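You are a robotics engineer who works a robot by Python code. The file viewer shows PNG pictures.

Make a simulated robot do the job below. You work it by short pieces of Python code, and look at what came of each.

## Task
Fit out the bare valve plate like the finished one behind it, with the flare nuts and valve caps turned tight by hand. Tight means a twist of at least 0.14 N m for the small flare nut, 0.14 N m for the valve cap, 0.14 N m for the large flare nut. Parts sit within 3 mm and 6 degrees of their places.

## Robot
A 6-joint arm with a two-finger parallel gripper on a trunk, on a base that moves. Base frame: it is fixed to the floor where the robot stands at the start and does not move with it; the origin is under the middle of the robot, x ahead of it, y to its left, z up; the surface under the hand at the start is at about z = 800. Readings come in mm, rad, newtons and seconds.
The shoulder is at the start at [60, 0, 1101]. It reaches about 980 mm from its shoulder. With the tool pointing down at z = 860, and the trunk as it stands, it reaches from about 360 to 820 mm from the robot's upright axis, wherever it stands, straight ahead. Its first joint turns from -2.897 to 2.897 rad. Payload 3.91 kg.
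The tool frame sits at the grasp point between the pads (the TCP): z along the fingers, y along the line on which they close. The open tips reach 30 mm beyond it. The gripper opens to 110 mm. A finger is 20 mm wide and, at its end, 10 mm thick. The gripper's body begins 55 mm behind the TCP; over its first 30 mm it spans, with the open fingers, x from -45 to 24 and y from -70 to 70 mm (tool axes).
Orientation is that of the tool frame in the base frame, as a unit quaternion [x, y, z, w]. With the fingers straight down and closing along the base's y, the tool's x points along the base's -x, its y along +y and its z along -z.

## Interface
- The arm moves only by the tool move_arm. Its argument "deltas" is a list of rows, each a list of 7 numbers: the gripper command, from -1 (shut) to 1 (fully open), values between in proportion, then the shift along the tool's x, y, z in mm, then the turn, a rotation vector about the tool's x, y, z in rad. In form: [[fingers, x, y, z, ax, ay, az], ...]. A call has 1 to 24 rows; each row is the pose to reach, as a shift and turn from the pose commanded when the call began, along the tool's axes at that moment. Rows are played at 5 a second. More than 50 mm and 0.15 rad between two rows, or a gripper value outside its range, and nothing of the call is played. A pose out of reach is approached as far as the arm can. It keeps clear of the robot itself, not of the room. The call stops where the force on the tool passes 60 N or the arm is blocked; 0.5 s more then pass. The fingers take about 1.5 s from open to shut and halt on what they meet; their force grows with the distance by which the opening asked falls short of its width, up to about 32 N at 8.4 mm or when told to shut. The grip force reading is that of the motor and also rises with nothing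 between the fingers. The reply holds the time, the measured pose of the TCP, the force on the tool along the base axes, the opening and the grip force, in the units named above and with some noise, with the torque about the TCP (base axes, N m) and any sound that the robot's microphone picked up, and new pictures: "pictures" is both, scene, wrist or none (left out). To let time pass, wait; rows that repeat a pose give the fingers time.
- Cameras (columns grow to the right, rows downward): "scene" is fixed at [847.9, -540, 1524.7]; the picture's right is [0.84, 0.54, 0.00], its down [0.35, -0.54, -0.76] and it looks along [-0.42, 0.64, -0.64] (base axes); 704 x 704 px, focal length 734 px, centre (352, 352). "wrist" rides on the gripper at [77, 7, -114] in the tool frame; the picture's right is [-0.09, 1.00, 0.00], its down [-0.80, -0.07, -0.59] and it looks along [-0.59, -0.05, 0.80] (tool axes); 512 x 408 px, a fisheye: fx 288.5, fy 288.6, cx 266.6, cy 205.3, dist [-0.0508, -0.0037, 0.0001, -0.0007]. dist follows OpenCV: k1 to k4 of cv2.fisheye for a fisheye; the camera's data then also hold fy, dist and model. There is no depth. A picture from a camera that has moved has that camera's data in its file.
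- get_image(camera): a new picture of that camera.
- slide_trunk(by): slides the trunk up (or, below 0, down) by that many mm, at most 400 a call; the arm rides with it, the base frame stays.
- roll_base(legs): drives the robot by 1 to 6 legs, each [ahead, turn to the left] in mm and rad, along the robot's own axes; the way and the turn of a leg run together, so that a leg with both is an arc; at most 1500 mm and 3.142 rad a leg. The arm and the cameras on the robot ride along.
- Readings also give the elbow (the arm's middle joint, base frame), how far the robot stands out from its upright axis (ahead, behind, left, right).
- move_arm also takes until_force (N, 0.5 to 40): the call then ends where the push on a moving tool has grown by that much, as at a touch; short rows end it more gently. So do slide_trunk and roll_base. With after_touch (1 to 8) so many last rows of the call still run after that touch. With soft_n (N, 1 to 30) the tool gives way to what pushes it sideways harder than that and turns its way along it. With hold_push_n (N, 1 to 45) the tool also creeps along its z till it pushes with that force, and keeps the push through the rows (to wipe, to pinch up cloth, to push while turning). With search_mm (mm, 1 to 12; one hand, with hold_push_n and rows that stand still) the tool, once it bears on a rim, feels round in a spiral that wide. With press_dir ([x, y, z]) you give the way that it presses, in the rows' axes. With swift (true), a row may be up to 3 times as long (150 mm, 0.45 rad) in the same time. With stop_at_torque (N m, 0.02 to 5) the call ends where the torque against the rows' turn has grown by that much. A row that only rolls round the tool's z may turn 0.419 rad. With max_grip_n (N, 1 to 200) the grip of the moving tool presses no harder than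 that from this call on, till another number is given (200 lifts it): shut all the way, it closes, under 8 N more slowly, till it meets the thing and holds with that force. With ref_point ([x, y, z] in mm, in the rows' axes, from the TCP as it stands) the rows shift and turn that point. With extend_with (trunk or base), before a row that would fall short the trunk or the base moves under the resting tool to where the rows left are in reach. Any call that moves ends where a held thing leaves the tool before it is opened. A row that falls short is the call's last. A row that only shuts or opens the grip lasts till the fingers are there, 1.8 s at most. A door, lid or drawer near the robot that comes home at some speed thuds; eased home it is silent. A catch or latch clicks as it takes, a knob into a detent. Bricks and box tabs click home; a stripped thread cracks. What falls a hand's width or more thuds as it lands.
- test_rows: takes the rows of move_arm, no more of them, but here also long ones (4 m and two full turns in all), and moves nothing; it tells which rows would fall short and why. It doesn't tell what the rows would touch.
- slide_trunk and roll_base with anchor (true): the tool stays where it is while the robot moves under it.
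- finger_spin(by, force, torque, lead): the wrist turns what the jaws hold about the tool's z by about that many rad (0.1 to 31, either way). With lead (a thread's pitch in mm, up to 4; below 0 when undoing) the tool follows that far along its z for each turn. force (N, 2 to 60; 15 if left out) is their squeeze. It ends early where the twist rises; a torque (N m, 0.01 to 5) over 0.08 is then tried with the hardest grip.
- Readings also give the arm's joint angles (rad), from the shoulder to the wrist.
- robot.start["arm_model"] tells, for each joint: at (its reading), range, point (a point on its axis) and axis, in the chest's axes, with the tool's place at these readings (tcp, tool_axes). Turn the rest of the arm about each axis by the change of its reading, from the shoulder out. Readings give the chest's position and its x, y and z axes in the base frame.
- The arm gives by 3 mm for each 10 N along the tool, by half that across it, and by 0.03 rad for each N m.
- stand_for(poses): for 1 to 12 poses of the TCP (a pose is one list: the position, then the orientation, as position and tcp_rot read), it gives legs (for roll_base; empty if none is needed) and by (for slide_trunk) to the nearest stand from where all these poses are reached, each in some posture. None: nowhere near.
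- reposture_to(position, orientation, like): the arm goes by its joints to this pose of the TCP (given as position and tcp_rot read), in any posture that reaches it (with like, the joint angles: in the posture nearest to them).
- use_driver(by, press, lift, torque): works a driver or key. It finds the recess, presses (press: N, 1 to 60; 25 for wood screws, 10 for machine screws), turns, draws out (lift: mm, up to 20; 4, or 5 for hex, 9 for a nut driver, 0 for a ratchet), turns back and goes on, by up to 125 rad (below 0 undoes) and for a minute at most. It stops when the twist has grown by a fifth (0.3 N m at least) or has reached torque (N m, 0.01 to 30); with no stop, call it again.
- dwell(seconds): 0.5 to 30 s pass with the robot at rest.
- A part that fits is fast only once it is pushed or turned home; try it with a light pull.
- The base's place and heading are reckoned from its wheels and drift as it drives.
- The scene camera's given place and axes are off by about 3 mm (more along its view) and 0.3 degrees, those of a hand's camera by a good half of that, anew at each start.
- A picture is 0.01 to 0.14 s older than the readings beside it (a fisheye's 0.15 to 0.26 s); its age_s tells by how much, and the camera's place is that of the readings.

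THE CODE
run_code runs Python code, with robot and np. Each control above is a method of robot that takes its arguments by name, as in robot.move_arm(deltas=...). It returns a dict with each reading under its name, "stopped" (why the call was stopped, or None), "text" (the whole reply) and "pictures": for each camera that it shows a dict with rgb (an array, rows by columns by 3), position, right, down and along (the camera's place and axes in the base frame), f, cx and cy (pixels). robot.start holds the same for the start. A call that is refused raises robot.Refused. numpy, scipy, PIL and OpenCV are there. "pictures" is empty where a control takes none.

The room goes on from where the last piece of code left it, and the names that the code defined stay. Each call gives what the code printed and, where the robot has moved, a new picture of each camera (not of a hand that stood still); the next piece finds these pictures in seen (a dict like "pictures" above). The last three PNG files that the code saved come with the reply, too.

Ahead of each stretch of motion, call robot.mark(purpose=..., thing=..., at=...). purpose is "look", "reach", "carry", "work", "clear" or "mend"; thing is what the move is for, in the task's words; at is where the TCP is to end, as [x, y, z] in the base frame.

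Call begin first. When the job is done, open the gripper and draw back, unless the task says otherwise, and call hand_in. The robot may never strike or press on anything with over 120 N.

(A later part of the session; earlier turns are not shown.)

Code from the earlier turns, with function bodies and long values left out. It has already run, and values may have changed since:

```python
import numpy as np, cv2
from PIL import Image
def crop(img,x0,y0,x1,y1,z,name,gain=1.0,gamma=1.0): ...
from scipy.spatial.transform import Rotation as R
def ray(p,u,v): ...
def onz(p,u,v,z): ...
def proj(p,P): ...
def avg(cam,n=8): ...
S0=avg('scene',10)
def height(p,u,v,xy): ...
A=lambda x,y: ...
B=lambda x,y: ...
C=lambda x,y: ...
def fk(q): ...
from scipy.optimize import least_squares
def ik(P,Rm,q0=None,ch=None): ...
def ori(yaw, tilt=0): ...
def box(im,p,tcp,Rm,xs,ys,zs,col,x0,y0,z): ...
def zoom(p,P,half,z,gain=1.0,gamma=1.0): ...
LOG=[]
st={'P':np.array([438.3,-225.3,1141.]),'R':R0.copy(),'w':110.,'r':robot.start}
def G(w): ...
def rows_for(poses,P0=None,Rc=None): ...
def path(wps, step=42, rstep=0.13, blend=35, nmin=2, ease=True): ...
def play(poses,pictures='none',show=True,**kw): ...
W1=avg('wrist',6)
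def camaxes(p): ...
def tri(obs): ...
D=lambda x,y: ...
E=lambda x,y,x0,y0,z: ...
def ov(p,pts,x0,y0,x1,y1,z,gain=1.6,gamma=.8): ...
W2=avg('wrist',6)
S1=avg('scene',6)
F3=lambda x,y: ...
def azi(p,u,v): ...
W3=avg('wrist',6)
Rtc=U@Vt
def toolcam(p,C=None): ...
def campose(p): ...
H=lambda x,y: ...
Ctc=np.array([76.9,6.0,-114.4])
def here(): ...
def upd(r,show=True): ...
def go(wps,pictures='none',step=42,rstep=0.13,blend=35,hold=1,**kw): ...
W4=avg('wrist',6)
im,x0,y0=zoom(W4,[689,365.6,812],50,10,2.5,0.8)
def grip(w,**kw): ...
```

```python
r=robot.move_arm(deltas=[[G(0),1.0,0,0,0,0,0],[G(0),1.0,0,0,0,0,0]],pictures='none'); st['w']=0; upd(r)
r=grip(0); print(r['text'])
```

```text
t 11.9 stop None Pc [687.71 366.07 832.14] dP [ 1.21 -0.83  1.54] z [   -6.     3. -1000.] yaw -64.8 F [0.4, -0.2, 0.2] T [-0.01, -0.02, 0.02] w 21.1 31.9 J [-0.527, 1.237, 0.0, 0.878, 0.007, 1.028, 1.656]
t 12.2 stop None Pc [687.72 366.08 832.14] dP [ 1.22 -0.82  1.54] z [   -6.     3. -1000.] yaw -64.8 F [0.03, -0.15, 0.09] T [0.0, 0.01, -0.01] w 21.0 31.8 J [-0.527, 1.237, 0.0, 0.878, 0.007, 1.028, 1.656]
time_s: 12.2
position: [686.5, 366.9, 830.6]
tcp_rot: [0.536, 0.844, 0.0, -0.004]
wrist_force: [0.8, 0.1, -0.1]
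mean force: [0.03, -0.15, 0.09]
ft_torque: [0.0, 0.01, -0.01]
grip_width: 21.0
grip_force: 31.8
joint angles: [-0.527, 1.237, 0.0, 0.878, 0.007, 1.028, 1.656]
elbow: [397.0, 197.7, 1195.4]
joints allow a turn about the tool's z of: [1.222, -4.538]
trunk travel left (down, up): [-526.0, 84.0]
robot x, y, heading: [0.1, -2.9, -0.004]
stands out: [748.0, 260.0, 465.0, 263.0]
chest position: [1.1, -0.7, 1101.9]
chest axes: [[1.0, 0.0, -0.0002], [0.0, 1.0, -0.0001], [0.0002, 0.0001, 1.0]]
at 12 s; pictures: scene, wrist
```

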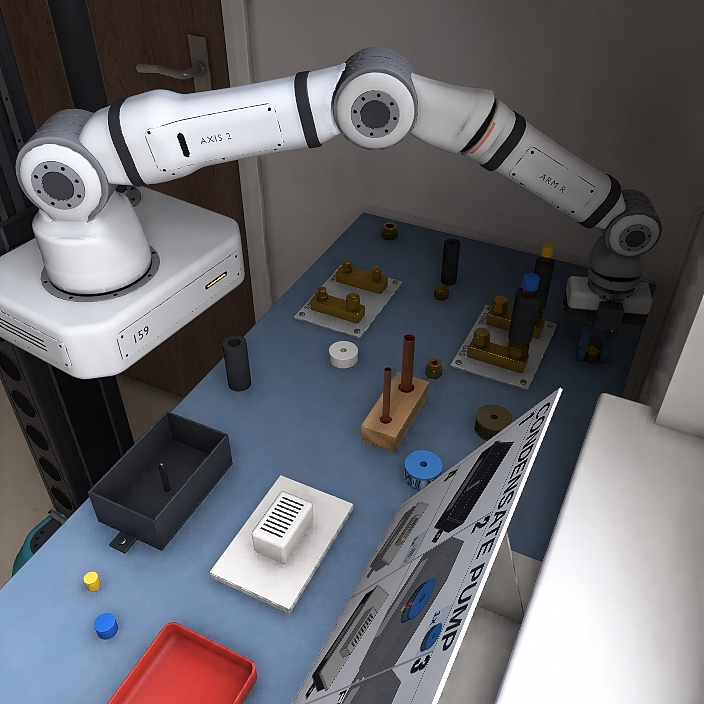

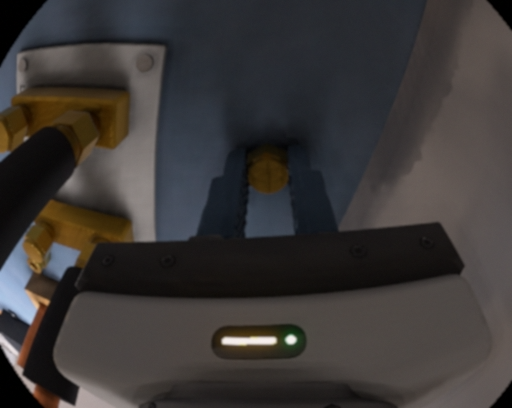

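```python
robot.mark(purpose='carry',thing='valve cap',at=[266,340,870])
r=go([([688,366,940],ori(-65),0),([684,366,1015],ori(-55),0),([520,355,1020],ori(-15),0)],hold=0,blend=25)
r=robot.roll_base(legs=[[-100,0]]); upd(r); print(r['text'])
```

```text
t 15.1 stop None Pc [ 516.96  353.41 1020.8 ] dP [ 0.36 -0.99  1.2 ] z [    1.    -4. -1000.] yaw -15.2 F [-0.3, 0.4, -1.2] T [-0.04, 0.02, -0.03] w 21.0 32.0 J [-0.66, 0.599, 0.0, 1.6, -0.003, 0.944, 0.929]
t 16.7 stop None Pc [ 415.51  352.89 1018.92] dP [ 0.21 -0.61  1.52] z [    1.    -5. -1000.] yaw -15.3 F [0.1, -0.1, 0.0] T [-0.01, 0.0, 0.01] w 21.0 32.0 J [-0.66, 0.597, 0.0, 1.6, -0.003, 0.944, 0.93]
time_s: 16.7
position: [415.3, 353.5, 1017.4]
tcp_rot: [0.133, 0.991, -0.002, 0.0]
wrist_force: [0.1, -0.1, 0.0]
ft_torque: [-0.01, 0.0, 0.01]
grip_width: 21.0
grip_force: 32.0
joint angles: [-0.66, 0.597, 0.0, 1.6, -0.003, 0.944, 0.93]
elbow: [159.5, 156.4, 1409.8]
trunk travel left (down, up): [-526.0, 84.0]
robot x, y, heading: [-102.1, 0.5, -0.004]
stands out: [576.0, 260.0, 414.0, 263.0]
chest position: [-102.3, 1.2, 1100.8]
chest axes: [[1.0, 0.0002, -0.0004], [-0.0002, 1.0, -0.0001], [0.0004, 0.0001, 1.0]]
at 17 s; pictures: scene, wrist
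```

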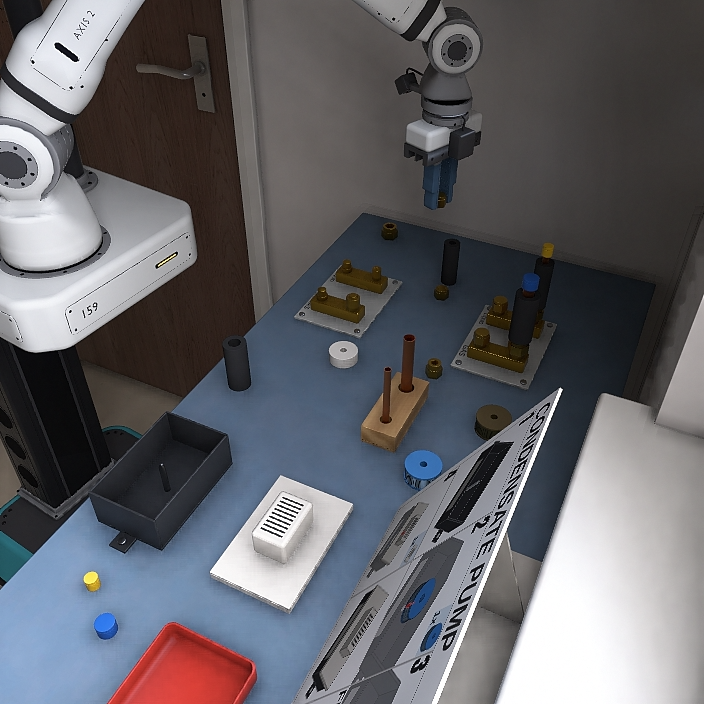

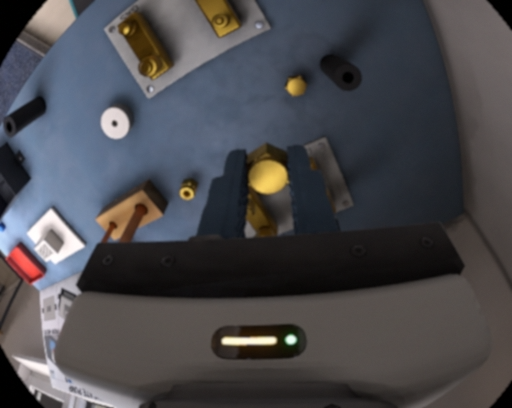

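```python
W5=avg('wrist',6); S2=avg('scene',6)
chest=np.array(st['r']['chest position'])
robot.mark(purpose='carry',thing='valve cap',at=[266,340,870])
r=go([([290,340,975],ori(3),0),([266,340,925],ori(7),0)],blend=25)
W6=avg('wrist',8)
Image.fromarray(ov(W6,[],90,30,350,220,4,1.3,0.9)).save('a.png')
Image.fromarray(ov(W5,[],90,0,380,210,4,1.3,0.9)).save('b.png')
```

```text
t 18.7 stop None Pc [265.27 340.59 925.93] dP [ 0.27 -0.21 -0.07] z [   -2.     2. -1000.] yaw 7.2 F [1.2, -0.2, 0.7] T [0.01, 0.01, 0.0] w 21.0 32.2 J [-0.836, 0.527, 0.0, 2.068, 0.003, 0.545, 0.709]
at 19 s; pictures: scene, wrist, a.png, b.png
```

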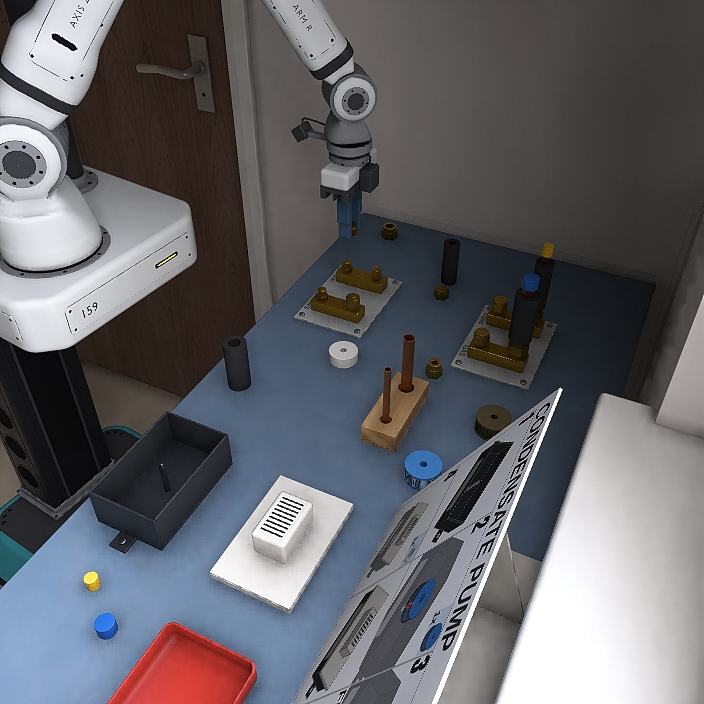

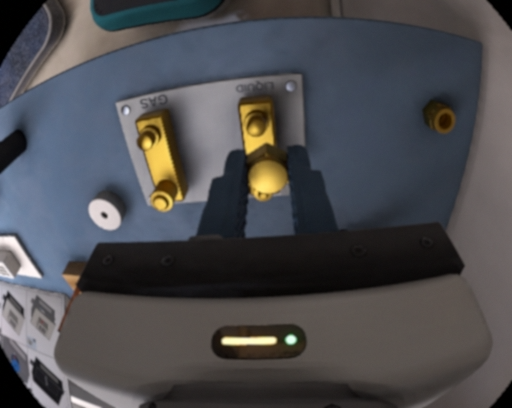

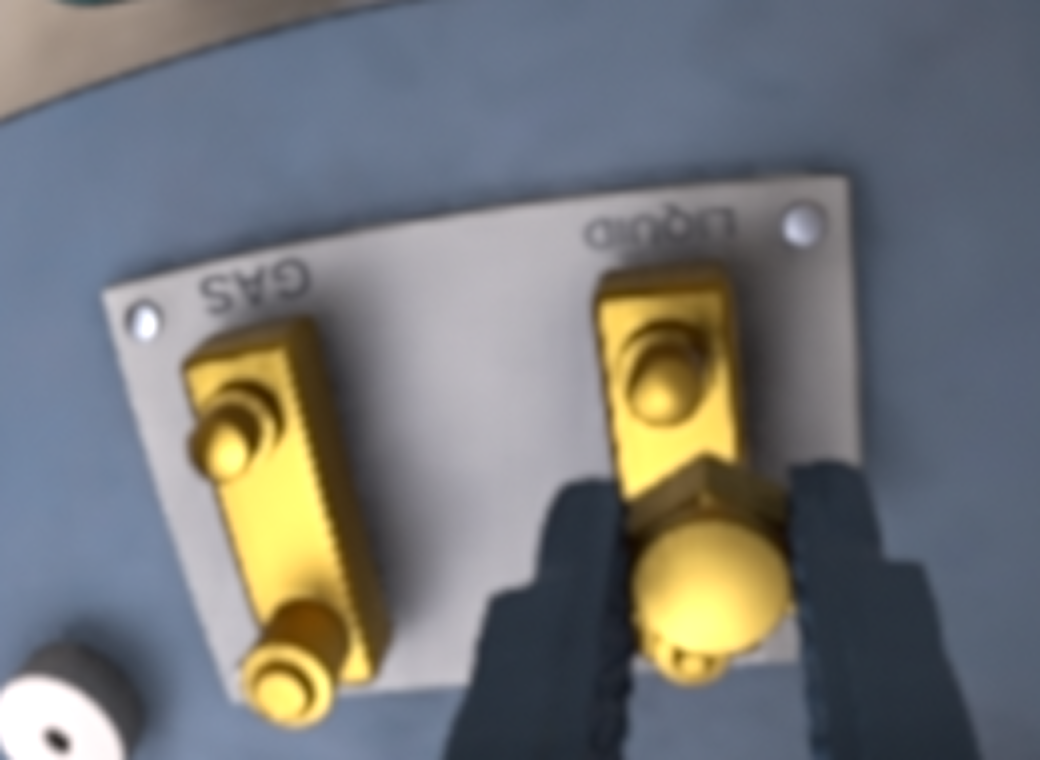

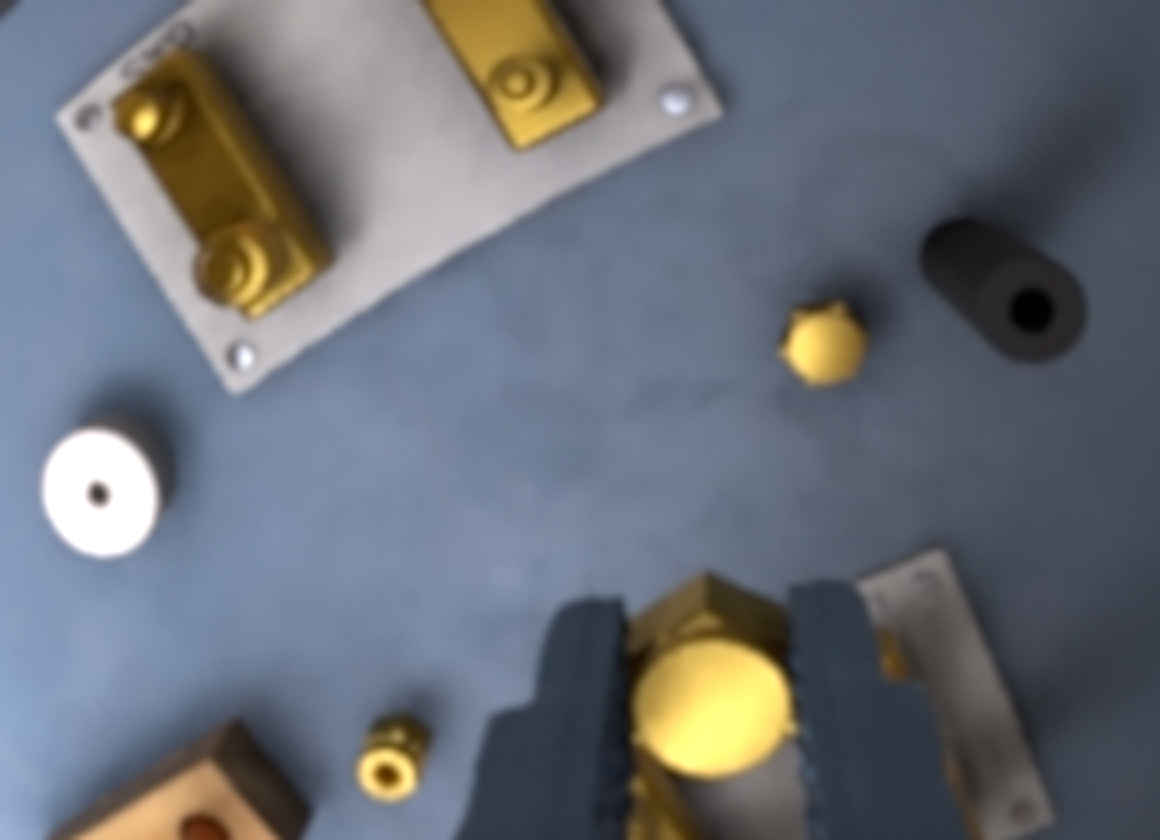

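```python
a6=lambda x,y:E(x,y,90,30,4); a5=lambda x,y:E(x,y,90,0,4)
print('gas nose',tri([(W6,*a6(281,691)),(W5,*a5(224,275))]))
print('liq nose',tri([(W6,*a6(690,660)),(W5,*a5(517,83))]))
print('gas stem',tri([(W6,*a6(221,449)),(W5,*a5(140,117))]))
print('s1',tri([(W6,*a6(144,321)),(W5,*a5(89,118))]))
print('c1',tri([(W6,*a6(101,291)),(W5,*a5(53,116))]))
print('c2',tri([(W6,*a6(231,704)),(W5,*a5(236,397))]))
print('white',tri([(W6,*a6(57,740)),(W5,*a5(99,493))]))
for z in (838,840,842): print(z,'liq stem',onz(W6,*a6(664,387),z),'gas stem',onz(W6,*a6(221,449),z))
print('c4',onz(W6,*a6(849,174),803),'s4',onz(W6,*a6(803,225),804))
T6=toolcam(W6)
for z in (13,15,17): print('held',onz(T6,*a6(712,589),z), onz(T6,*a6(706,453),z+17))
```

```text
gas nose (array([331.89, 248.14, 845.75]), [[-0.6, 0.2], [0.5, -0.3]])
liq nose (array([320.32, 338.27, 846.79]), [[-0.1, 0.0], [0.1, -0.1]])
gas stem (array([276.08, 242.5 , 839.95]), [[-0.0, 0.0], [0.0, -0.0]])
s1 (array([257.57, 210.36, 804.93]), [[-0.1, 0.0], [0.0, -0.0]])
c1 (array([248.82, 199.61, 805.36]), [[-0.3, 0.1], [0.2, -0.1]])
c2 (array([367.8 , 213.27, 803.39]), [[-0.2, 0.1], [0.1, -0.1]])
white (array([371.54, 160.2 , 817.97]), [[-0.3, 0.1], [0.2, -0.1]])
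838 liq stem [264.86 331.84 838.  ] gas stem [276.93 241.6  838.  ]
840 liq stem [264.11 331.89 840.  ] gas stem [276.06 242.54 840.  ]
842 liq stem [263.36 331.94 842.  ] gas stem [275.18 243.48 842.  ]
c4 [227.83 367.68 803.  ] s4 [239.56 358.81 804.  ]
held [ 1.11 -0.2  13.  ] [12.72  0.07 30.  ]
held [-0.08 -0.29 15.  ] [11.83 -0.01 32.  ]
held [-1.27 -0.39 17.  ] [10.94 -0.09 34.  ]
at 19 s; pictures: none, as the robot has not moved
```

```python
robot.mark(purpose='carry',thing='valve cap',at=[264,332,866])
r=go([([264,332.2,900],ori(7),0),([264,332.2,884],ori(7),0)],step=18,blend=8)
W7=avg('wrist',8)
def circ(c,rad,n=24,Rm=None):
    t=np.linspace(0,2*np.pi,n,endpoint=False); d=np.stack([rad*np.cos(t),rad*np.sin(t),0*t],1)
    return np.array(c,float)+(d if Rm is None else d@Rm.T)
Image.fromarray(ov(W7,np.vstack([circ([264.1,331.9,840],6.5,12),circ([276.1,242.5,840],6.5,12),circ([331.9,248.1,846],6,12)]),90,50,330,240,4.5 if 0 else 5,1.2,0.9)).save('a.png')
```

```text
t 19.9 stop None Pc [264.5  332.37 884.02] dP [-1.6   1.27  1.42] z [    0.     1. -1000.] yaw 6.7 F [0.0, -0.3, -0.6] T [0.0, 0.03, -0.01] w 21.0 31.8 J [-0.824, 0.609, 0.0, 2.094, 0.003, 0.436, 0.705]
at 20 s; pictures: scene, wrist, a.png
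```

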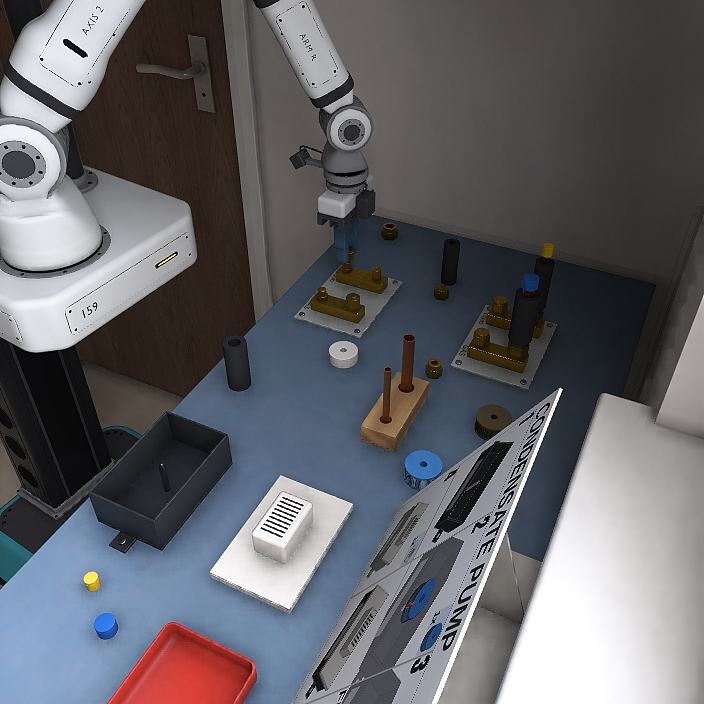

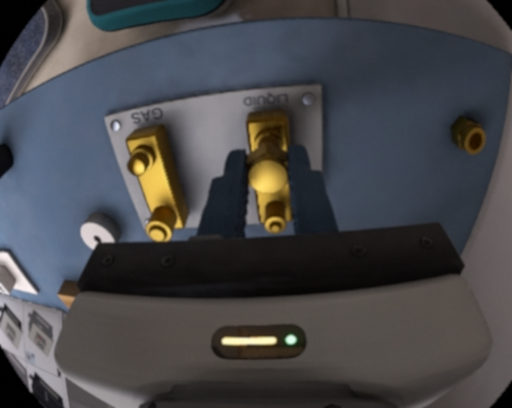

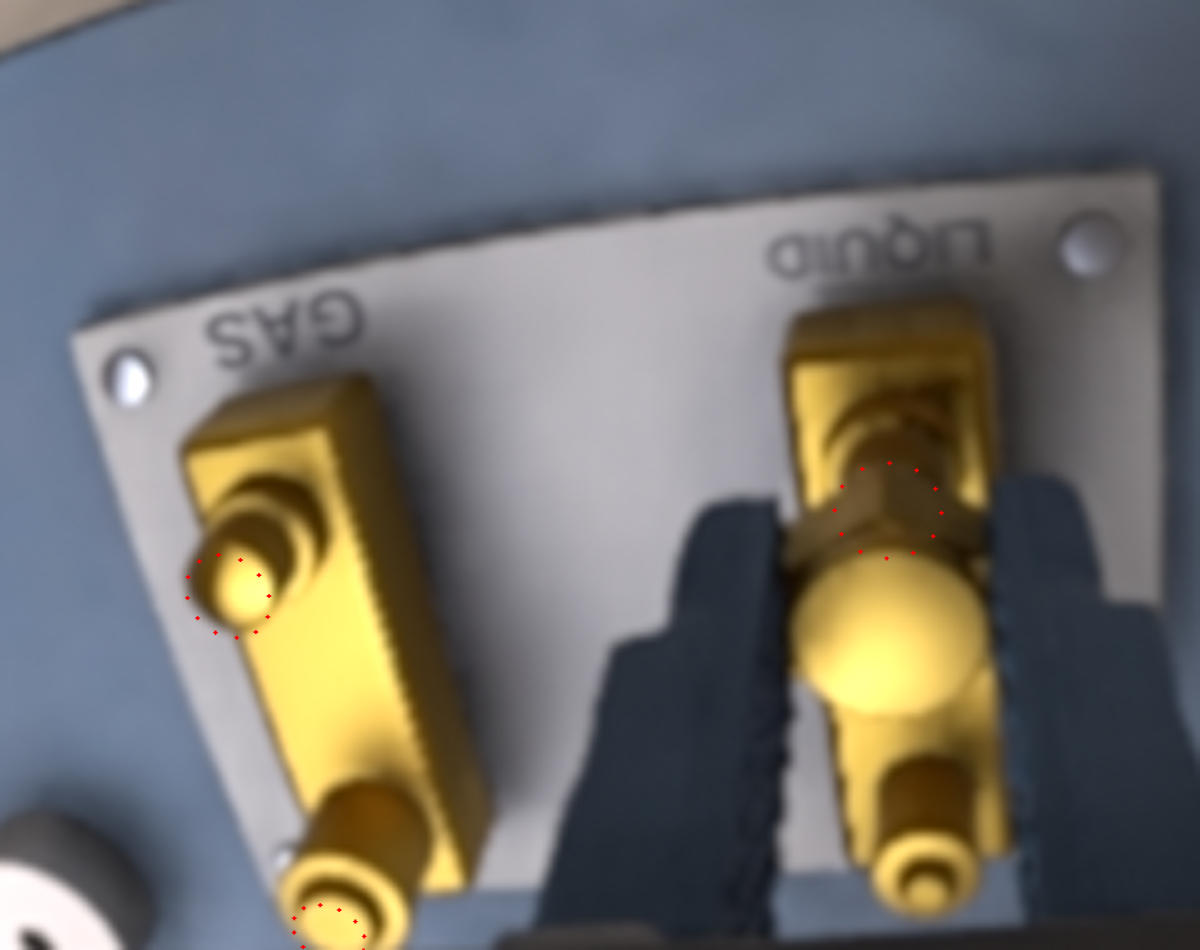

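```python
def ortho(p,c,z,half=(80,110),res=0.25,yaw=7.0):
    nx,ny=int(2*half[0]/res),int(2*half[1]/res)
    gx,gy=np.meshgrid((np.arange(nx)-nx/2+.5)*res,(np.arange(ny)-ny/2+.5)*res,indexing='ij')
    ca,sa=np.cos(np.radians(yaw)),np.sin(np.radians(yaw))
    P=np.stack([c[0]+ca*gx-sa*gy,c[1]+sa*gx+ca*gy,0*gx+z],-1).reshape(-1,3)
    uv=proj(p,P).reshape(nx,ny,2).astype(np.float32)
    return cv2.remap(p['rgb'].astype(np.float32),uv[...,0],uv[...,1],cv2.INTER_CUBIC)
a7=lambda x,y:E(x,y,90,50,5)
obs={'W5':dict(gn=a5(224,275),ln=a5(517,83),gs=a5(140,117),s1=a5(89,118),c1=a5(53,116),c2=a5(236,397),wh=a5(99,493),s2=a5(242,355)),
'W6':dict(gn=a6(281,691),ln=a6(690,660),gs=a6(221,449),s1=a6(144,321),c1=a6(101,291),c2=a6(231,704),wh=a6(57,740),c4=a6(849,174),s4=a6(803,225)),
'W7':dict(gn=a7(334,922),ln=a7(926,886),gs=a7(233,588),s1=a7(130,378),c1=a7(70,334),wh=a7(33,950),c4=a7(1160,171),s4=a7(1095,245))}
cams={'W5':W5,'W6':W6,'W7':W7}
recs={'W5':LOG[-3],'W6':LOG[-2],'W7':LOG[-1]}
def withpose(p,P,Rm):
    q=dict(p); q['position']=P+Rm@Ctc; q['right'],q['down'],q['along']=(Rm@Rtc).T; return q
for src in ('cam','pos','fk'):
    cs={}
    for k in cams:
        L_=recs[k]
        if src=='cam': cs[k]=cams[k]
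        elif src=='pos': cs[k]=withpose(cams[k],np.array(L_['position']),L_['Rc'])
        else:
            P,Rm,_=fk(L_['joint angles']); cs[k]=withpose(cams[k],P+np.array(L_['chest position']),L_['Rc'])
    print(src,[campose(c)[0] for c in cs.values()])
    for f in ('gn','ln','gs','s1','c1','wh'):
        print('  ',f,tri([(cs[k],*obs[k][f]) for k in cs]))
```

```text
cam [array([ 415.51,  352.89, 1018.92]), array([265.27, 340.59, 925.93]), array([264.5 , 332.37, 884.02])]
   gn (array([331.99, 247.9 , 844.28]), [[0.8, -0.3], [-0.3, -0.7], [-0.7, 1.0]])
   ln (array([320.27, 338.4 , 845.32]), [[0.4, -0.2], [0.0, -1.0], [-0.6, 1.2]])
   gs (array([275.99, 242.37, 838.88]), [[0.3, -0.1], [0.3, -0.6], [-0.8, 0.7]])
   s1 (array([257.28, 209.95, 802.57]), [[0.6, -0.2], [0.6, -1.0], [-1.5, 1.2]])
   c1 (array([248.49, 199.17, 802.65]), [[0.9, -0.3], [0.6, -1.1], [-2.0, 1.3]])
   wh (array([371.89, 158.97, 815.94]), [[0.4, -0.1], [-0.3, -0.8], [-0.0, 0.9]])
pos [array([ 415.3,  353.5, 1017.4]), array([265. , 340.8, 926. ]), array([266.1, 331.1, 882.6])]
   gn (array([331.77, 248.29, 844.4 ]), [[0.1, 0.0], [-0.2, -0.6], [0.1, 0.7]])
   ln (array([320.35, 338.28, 845.11]), [[-0.4, 0.4], [-0.4, -0.9], [1.1, 0.7]])
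   gs (array([276.02, 242.91, 839.29]), [[-0.4, 0.2], [0.6, -0.1], [0.1, -0.0]])
   s1 (array([257.44, 210.79, 803.37]), [[-0.0, 0.1], [0.9, -0.4], [-0.9, 0.4]])
   c1 (array([248.7 , 200.12, 803.53]), [[0.3, -0.0], [0.9, -0.4], [-1.5, 0.5]])
   wh (array([371.41, 159.9 , 816.3 ]), [[-0.2, 0.2], [0.0, -0.8], [0.3, 0.7]])
fk [array([ 414.57,  355.29, 1019.33]), array([264.47, 341.96, 926.26]), array([263.88, 332.9 , 883.53])]
   gn (array([331.04, 249.31, 844.29]), [[0.2, 0.0], [-0.2, -1.1], [0.0, 1.2]])
   ln (array([319.51, 339.79, 845.06]), [[-0.3, 0.4], [0.1, -1.4], [0.6, 1.3]])
   gs (array([274.96, 243.97, 839.28]), [[-0.3, 0.2], [0.5, -0.9], [-0.0, 0.8]])
   s1 (array([256.28, 211.74, 803.27]), [[0.1, 0.1], [0.8, -1.1], [-1.0, 1.2]])
   c1 (array([247.51, 201.05, 803.45]), [[0.5, -0.1], [0.8, -1.2], [-1.5, 1.3]])
   wh (array([370.95, 160.39, 815.96]), [[-0.0, 0.1], [-0.2, -1.1], [0.3, 1.0]])
at 20 s; pictures: none, as the robot has not moved
```

```python
obs['W6']['ls']=a6(664,387)
def bundle(obs,cams,recs,sig=0.7,fixed={}):
    names=sorted({f for k in obs for f in obs[k]}); ks=list(obs)
    X0=[]
    for f in names:
        o=[(cams[k],*obs[k][f]) for k in ks if f in obs[k]]
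        X0.append(tri(o)[0] if len(o)>1 else onz(*o[0],830))
    def unpack(x):
        X=dict(zip(names,x[:3*len(names)].reshape(-1,3))); d=dict(zip(ks,x[3*len(names):].reshape(-1,6))); return X,d
    def cam(k,d):
        q=dict(cams[k]); q['position']=np.array(q['position'])+d[:3]; M=R.from_rotvec(d[3:]/1000).as_matrix()@camaxes(q); q['right'],q['down'],q['along']=M.T; return q
    def f(x):
        X,d=unpack(x); r=[]
        for k in ks:
            q=cam(k,d[k])
            for n,uv in obs[k].items(): r+=list((proj(q,X[n])[0]-uv)/0.35)
            r+=list((d[k][:3]-0.5*(np.array(recs[k]['position'])-recs[k]['Pc']))/sig)+list(d[k][3:]/2)
        for a,b in (('gs','ls'),('gn','ln'),('s1','s4'),('s1','s2'),('c1','c2'),('c1','c4')):
            if a in X and b in X: r.append((X[a][2]-X[b][2])/(0.1 if a!='gn' else 1.0))
        r+=list(((X['ls']-X['gs'])-(X['ln']-X['gn']))[:2]/0.2); r.append((X['ls']-X['gs'])[:2]@(X['gn']-X['gs'])[:2]/90/0.2)
        return np.array(r)
    s=least_squares(f,np.r_[np.ravel(X0),np.zeros(6*len(ks))],loss='soft_l1'); X,d=unpack(s.x); print('rms',np.sqrt(np.mean(s.fun**2)))
    return X,d,{k:cam(k,d[k]) for k in ks}
X,dd,cf=bundle(obs,cams,recs)
for k in X: print(k,X[k])
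print(dd); print(campose(cf['W7'])[0], X['ls']-campose(cf['W7'])[0])
Image.fromarray(ov(cf['W7'],np.vstack([circ(X['ls'],6.2,12),circ(X['ls']-[0,0,11],8.5,16),circ(X['ls']-[0,0,17],8.5,16),circ(X['ln']-[0,0,3.5],7.9,12)]),220,100,320,240,7,1.5,0.8)).save('a.png')
```

```text
rms 0.739895025576651
c1 [248.94 198.52 801.25]
c2 [368.37 212.76 801.24]
c4 [227.99 368.09 801.25]
gn [332.   248.19 844.36]
gs [276.54 241.55 837.17]
ln [320.76 338.43 844.6 ]
ls [265.28 331.88 837.15]
s1 [257.66 209.73 801.79]
s2 [357.05 221.61 801.79]
s4 [239.76 359.48 801.79]
wh [372.08 159.07 815.72]
{'W5': array([ 0.15,  0.35, -0.95,  0.24, -1.1 ,  0.15]), 'W6': array([-0.17,  0.12, -0.46,  1.27,  0.12, -2.55]), 'W7': array([ 0.59, -0.69,  0.37, -1.07,  0.31,  2.18])}
[265.04 331.73 884.36] [  0.23   0.16 -47.2 ]
at 20 s; pictures: a.png
```

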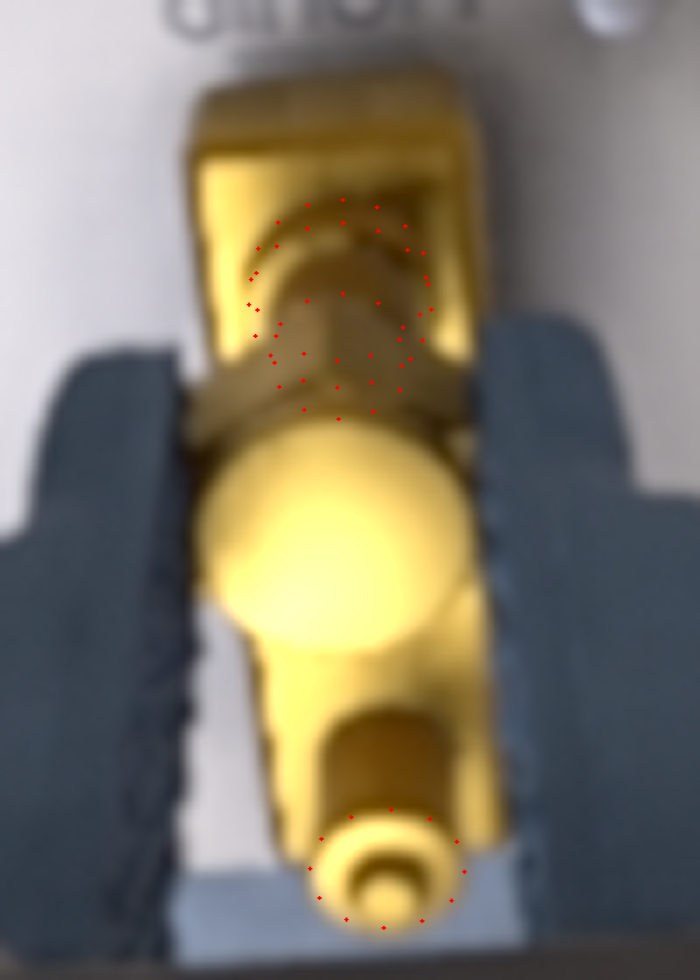

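```python
def down(dists,dxy=(0,0),Rm=None,**kw):
    P=st['P'].copy(); Rm=st['R'] if Rm is None else Rm
    ps=[(P+[dxy[0],dxy[1],-d],Rm,st['w']) for d in dists]
    r=robot.move_arm(deltas=rows_for(ps),pictures='none',**kw); upd(r); return r
r=down([4,8,11]+list(np.arange(12.5,27,1.2)),(0,0.4),until_force=4); print(r['text'])
W8=avg('wrist',4); Image.fromarray(ov(W8,[],210,100,330,240,6,1.5,0.8)).save('a.png')
```

```text
t 21.9 stop stopped in row 7: the force on the tool changed by as much as was asked; the commanded pose now lies on the row's line, as far along as the tool got Pc [265.29 333.28 870.28] dP [1.49 1.38 0.08] z [   -2.     1. -1000.] yaw 6.7 F [0.0, -0.9, 0.5] T [-0.04, 0.05, -0.06] w 21.0 32.4 J [-0.824, 0.641, 0.0, 2.091, 0.005, 0.41, 0.705]
time_s: 21.9
position: [263.8, 331.9, 870.2]
tcp_rot: [-0.058, 0.998, 0.002, -0.001]
wrist_force: [0.0, -0.9, 0.5]
ft_torque: [-0.04, 0.05, -0.06]
grip_width: 21.0
grip_force: 32.4
joint angles: [-0.824, 0.641, 0.0, 2.091, 0.005, 0.41, 0.705]
elbow: [140.0, 199.0, 1399.1]
joints allow a turn about the tool's z of: [2.269, -3.665]
trunk travel left (down, up): [-527.0, 83.0]
robot x, y, heading: [-102.1, 0.5, -0.004]
stands out: [425.0, 260.0, 391.0, 263.0]
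chest position: [-102.6, 1.2, 1100.8]
chest axes: [[1.0, 0.0003, -0.0001], [-0.0003, 1.0, 0.0], [0.0001, 0.0, 1.0]]
stopped in row 7: the force on the tool changed by as much as was asked; the commanded pose now lies on the row's line, as far along as the tool got
at 22 s; pictures: scene, wrist, a.png
```

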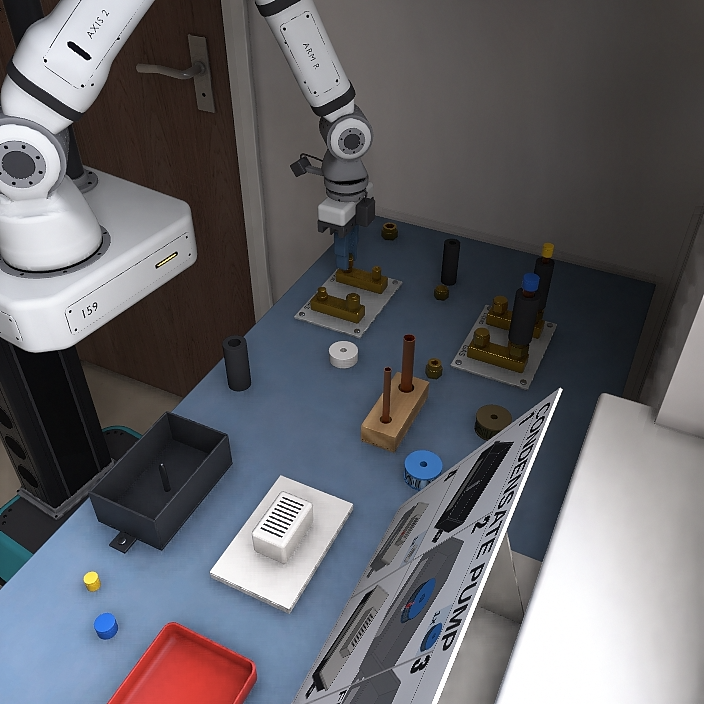

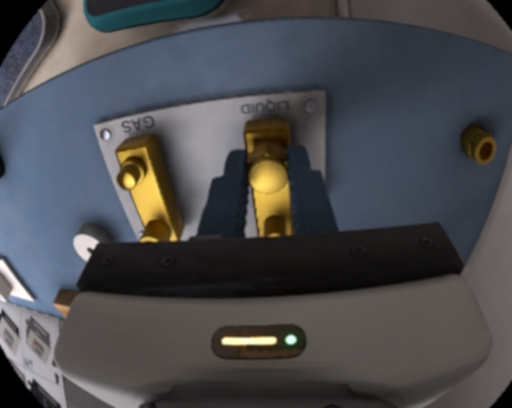

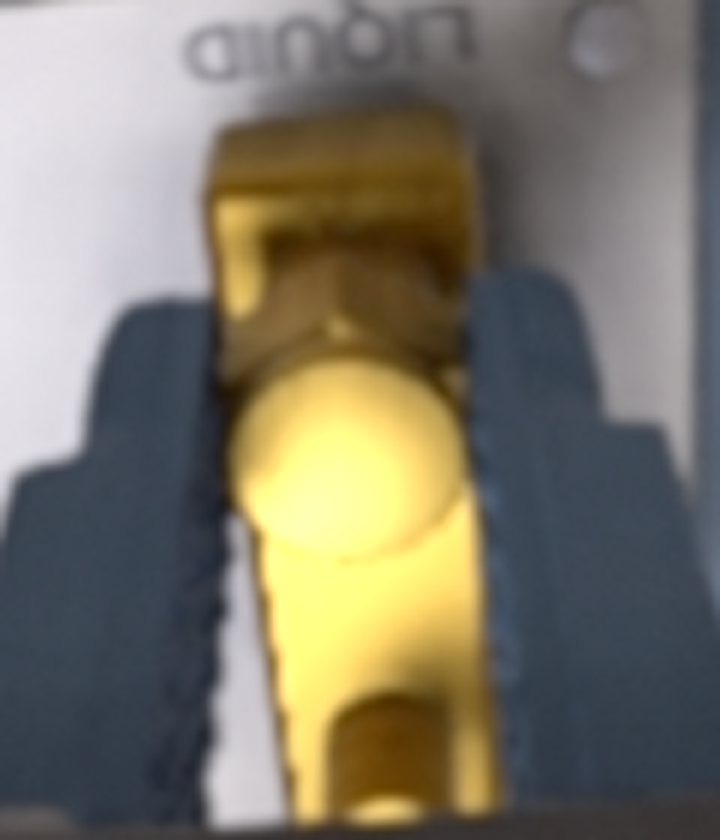

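```python
W8=avg('wrist',8)
Image.fromarray(ov(W8,np.array([X[k] for k in ('s1','c1','s4','c4','gs','wh')]),60,70,340,270,4,1.2,0.9)).save('a.png')
for L_ in LOG[-4:]:
    P,Rm,_=fk(L_['joint angles']); print(L_['position'],L_['Pc'],P+L_['chest position'])
```

```text
[415.3, 353.5, 1017.4] [ 415.51  352.89 1018.92] [ 414.57  355.29 1019.33]
[265.0, 340.8, 926.0] [265.27 340.59 925.93] [264.47 341.96 926.26]
[266.1, 331.1, 882.6] [264.5  332.37 884.02] [263.88 332.9  883.53]
[263.8, 331.9, 870.2] [265.29 333.28 870.28] [263.58 332.7  869.65]
at 22 s; pictures: a.png
```

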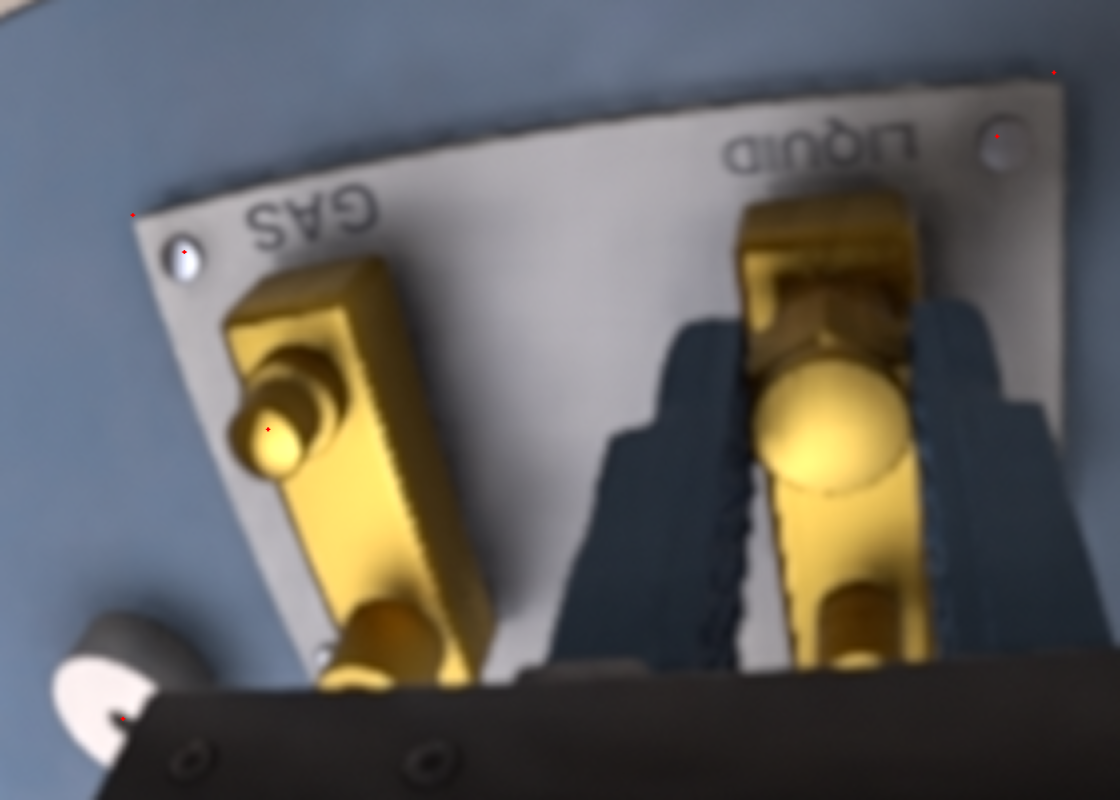

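```python
a8=lambda x,y:E(x,y,60,70,4)
obs['W8']=dict(s1=a8(183,258),c1=a8(132,218),s4=a8(1003,143),c4=a8(1064,79),gs=a8(267,442),wh=a8(120,721))
cams['W8']=W8; recs['W8']=LOG[-1]
def fkpose(L_):
    P,Rm,_=fk(L_['joint angles']); Cx=np.array(L_['chest axes']).T; return np.array(L_['chest position'])+Cx@P, Cx@Rm
camsF={k:withpose(cams[k],*fkpose(recs[k])) for k in cams}
recsF={k:dict(position=np.zeros(3),Pc=np.zeros(3)) for k in cams}
for k in cams: print(k,R.from_matrix(fkpose(recs[k])[1]@recs[k]['Rc'].T).as_rotvec()*1000,R.from_matrix(fkpose(recs[k])[1]@R.from_quat(recs[k]['tcp_rot']).as_matrix().T).as_rotvec()*1000)
X,dd,cf=bundle(obs,camsF,recsF,sig=0.4)
for k in X: print(k,X[k])
print(dd); print(campose(cf['W8'])[0], X['ls']-campose(cf['W8'])[0], X['ls']-campose(cf['W7'])[0])
```

```text
W5 [ 3.9  -0.59 -0.89] [ 2.39 -2.2  -1.23]
W6 [-0.21 -2.39 -1.62] [ 2.1  -0.   -1.49]
W7 [ 2.07 -0.62 -0.22] [-1.26 -1.06  0.34]
W8 [ 0.57  0.15 -2.26] [-2.75 -0.48 -1.43]
rms 0.9167436726918524
c1 [247.58 199.79 801.56]
c2 [367.27 213.71 801.56]
c4 [227.   369.65 801.56]
gn [330.6  249.47 845.08]
gs [275.22 243.07 838.63]
ln [319.64 339.63 845.23]
ls [264.23 333.28 838.62]
s1 [256.37 211.11 802.59]
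s2 [355.87 222.85 802.59]
s4 [238.66 360.72 802.59]
wh [371.01 159.42 815.52]
{'W5': array([ 0.06, -0.32,  0.  , -3.72, -0.94,  0.11]), 'W6': array([-0.17,  0.04, -0.06,  1.55,  1.95, -3.21]), 'W7': array([ 0.03, -0.03,  1.51, -1.29, -0.22,  0.97]), 'W8': array([ 0.08,  0.29, -0.59,  1.2 , -0.34,  3.36])}
[263.57 333.5  869.05] [  0.67  -0.22 -30.43] [  0.4    0.43 -46.37]
at 22 s; pictures: none, as the robot has not moved
```

```python
def here():
    st['P'],st['R']=fkpose(st['r']); return st['P'].copy(),st['R'].copy()
def upd(r,show=True):
    st['r']=r; here()
    Pc,Rc=campose(robot.get_image(camera='wrist')['pictures']['wrist'])
    LOG.append(dict({k:v for k,v in r.items() if k!='pictures'},Pc=Pc,Rc=Rc))
    if show:
        z=st['R'][:,2]
        print('t',r['time_s'],'stop',r['stopped'],'P',st['P'],'dpos',r['position']-st['P'],'dcam',Pc-st['P'],'z',np.round(z*1000),'yaw %.1f'%np.degrees(np.arctan2(-st['R'][0,1],st['R'][1,1])),'F',r.get('mean force',r['wrist_force']),'T',r['ft_torque'],'w',r['grip_width'],r['grip_force'],'J',r['joint angles'])
    return r
def extra(r):
    known=('time_s','position','tcp_rot','wrist_force','mean force','ft_torque','grip_','joint','elbow','trunk','robot x','stands','chest')
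    print('\n'.join(l for l in r['text'].split('\n') if not l.startswith(known)))
def look(n=8):
    return withpose(avg('wrist',n),st['P'],st['R'])
here()
robot.mark(purpose='work',thing='valve cap',at=[264,333,862])
r=robot.move_arm(deltas=[[-1,0,0,0,0,0,0]]*2,hold_push_n=8,search_mm=2,pictures='none'); upd(r); extra(r)
W9=look(4); Image.fromarray(ov(W9,[],210,100,330,240,6,1.5,0.8)).save('a.png')
```

```text
t 26.6 stop stopped in row 2: it sank and bears again, or is held from two sides; the commanded pose is now the measured one P [263.1  333.45 869.57] dpos [ 0.6  -1.55  0.53] dcam [ 1.22 -2.5   1.62] z [    1.     2. -1000.] yaw 6.6 F [-0.38, -1.29, 7.56] T [-0.13, -0.06, 0.0] w 21.0 32.3 J [-0.827, 0.641, 0.0, 2.091, 0.0, 0.408, 0.712]
the tool went since the first touch: [-0.1, 0.0, 0.0]
stopped in row 2: it sank and bears again, or is held from two sides; the commanded pose is now the measured one
at 27 s; pictures: scene, wrist, a.png
```

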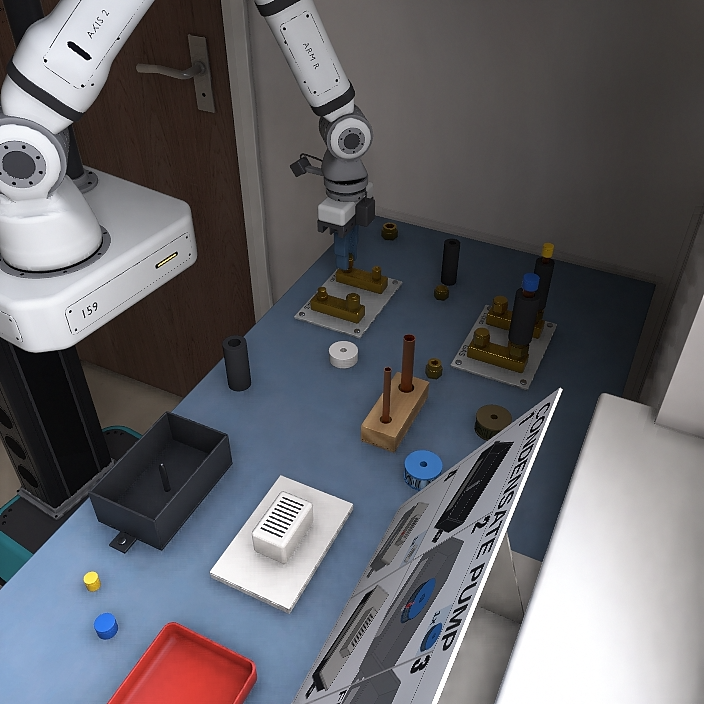

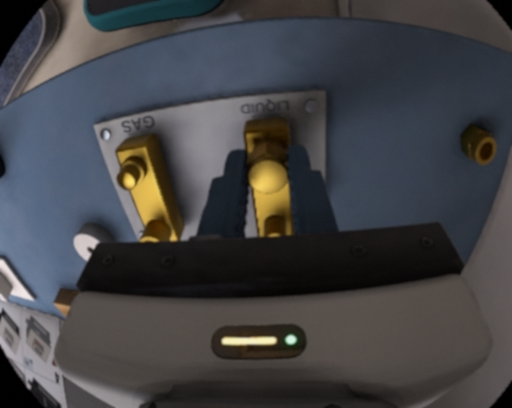

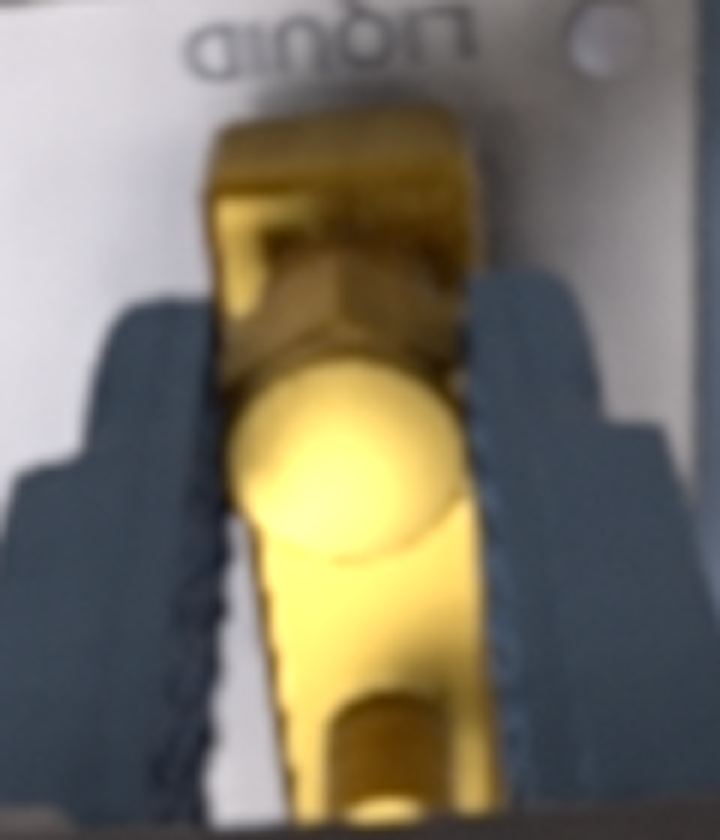

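```python
r=robot.move_arm(deltas=[[-1,0,0,0,0,0,a] for a in np.linspace(0.21,2.094,10)],hold_push_n=5,stop_at_torque=0.15,pictures='none'); upd(r); extra(r)
W10=look(6); Image.fromarray(ov(W10,[],190,80,350,240,6,1.5,0.8)).save('a.png')
```

```text
t 29.1 stop None P [263.47 333.35 868.61] dpos [ 1.93 -0.95  0.29] dcam [ 1.94 -1.58  1.09] z [    0.    -2. -1000.] yaw -113.5 F [4.5, -2.6, 1.9] T [-0.08, 0.0, 0.02] w 21.0 31.8 J [-0.827, 0.644, 0.0, 2.089, -0.005, 0.41, 2.812]
at 29 s; pictures: scene, wrist, a.png
```

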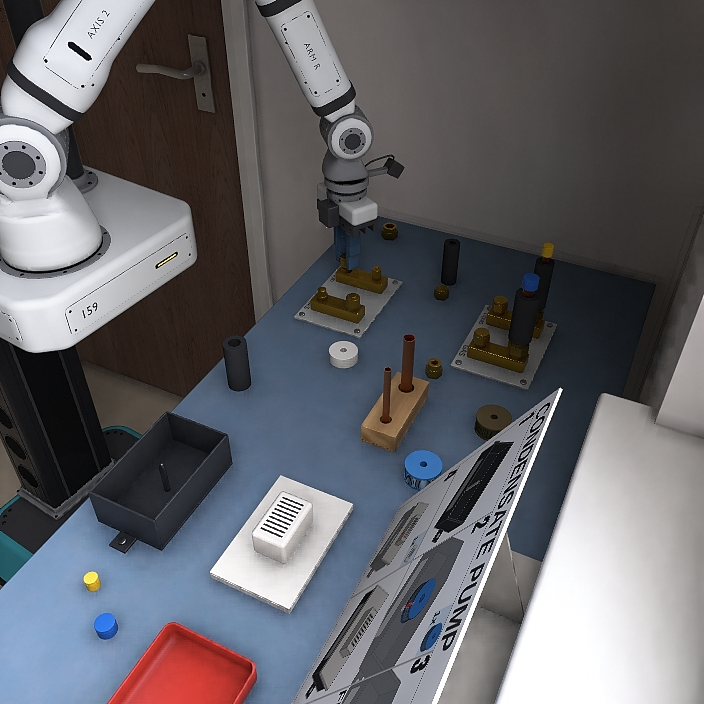

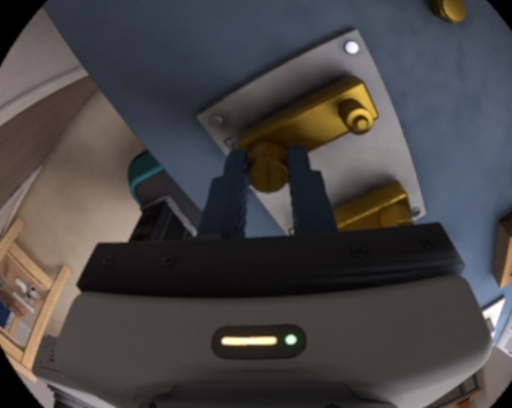

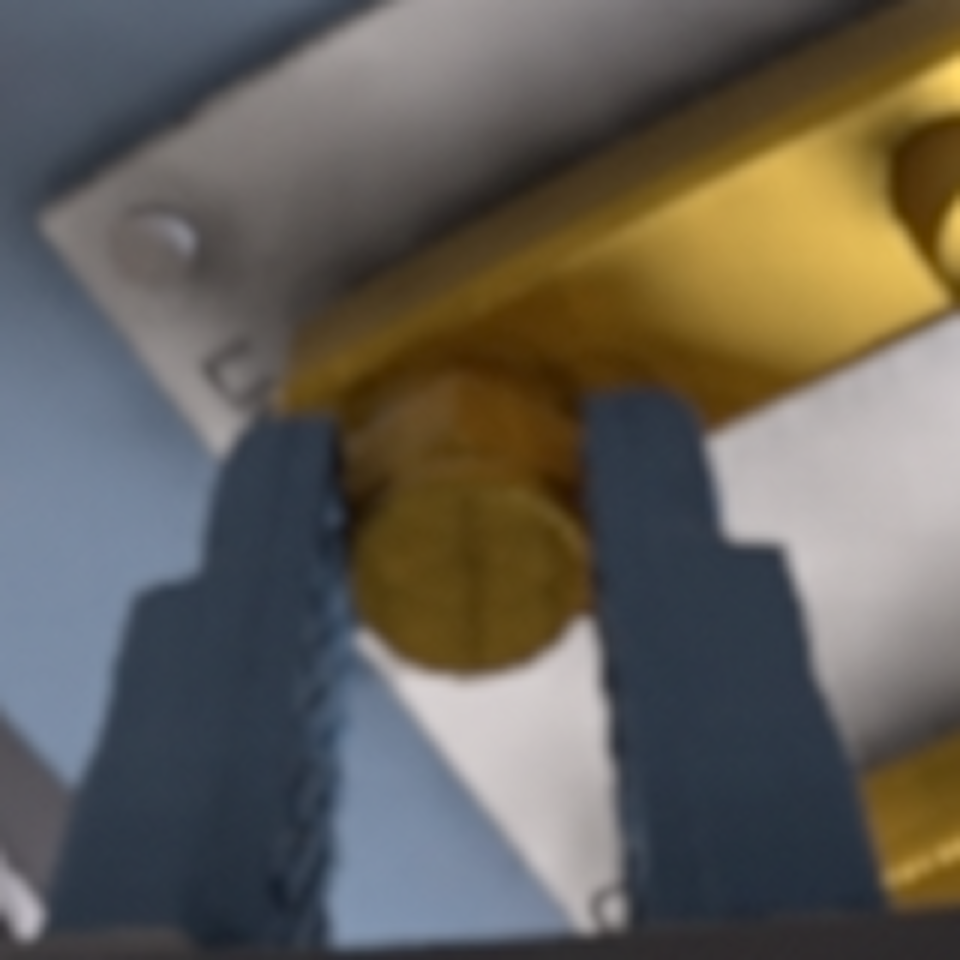

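```python
r=robot.finger_spin(by=12.0,force=15,torque=0.24,lead=2.5); upd(r); extra(r); st['w']=r['grip_width']
W11=look(6); Image.fromarray(ov(W11,[],190,80,350,240,6,1.5,0.8)).save('a.png')
```

```text
t 73.5 stop None P [263.35 333.25 865.06] dpos [ 0.15 -0.45  0.74] dcam [ 2.9  -2.28  0.72] z [   -6.    -2. -1000.] yaw -81.4 F [-0.07, 0.01, -0.18] T [0.01, 0.0, -0.01] w 34.4 0.1 J [-0.824, 0.653, 0.0, 2.086, 0.009, 0.408, 2.236]
fingers rolled: 12.008
strokes: 5
at 74 s; pictures: scene, wrist, a.png
```

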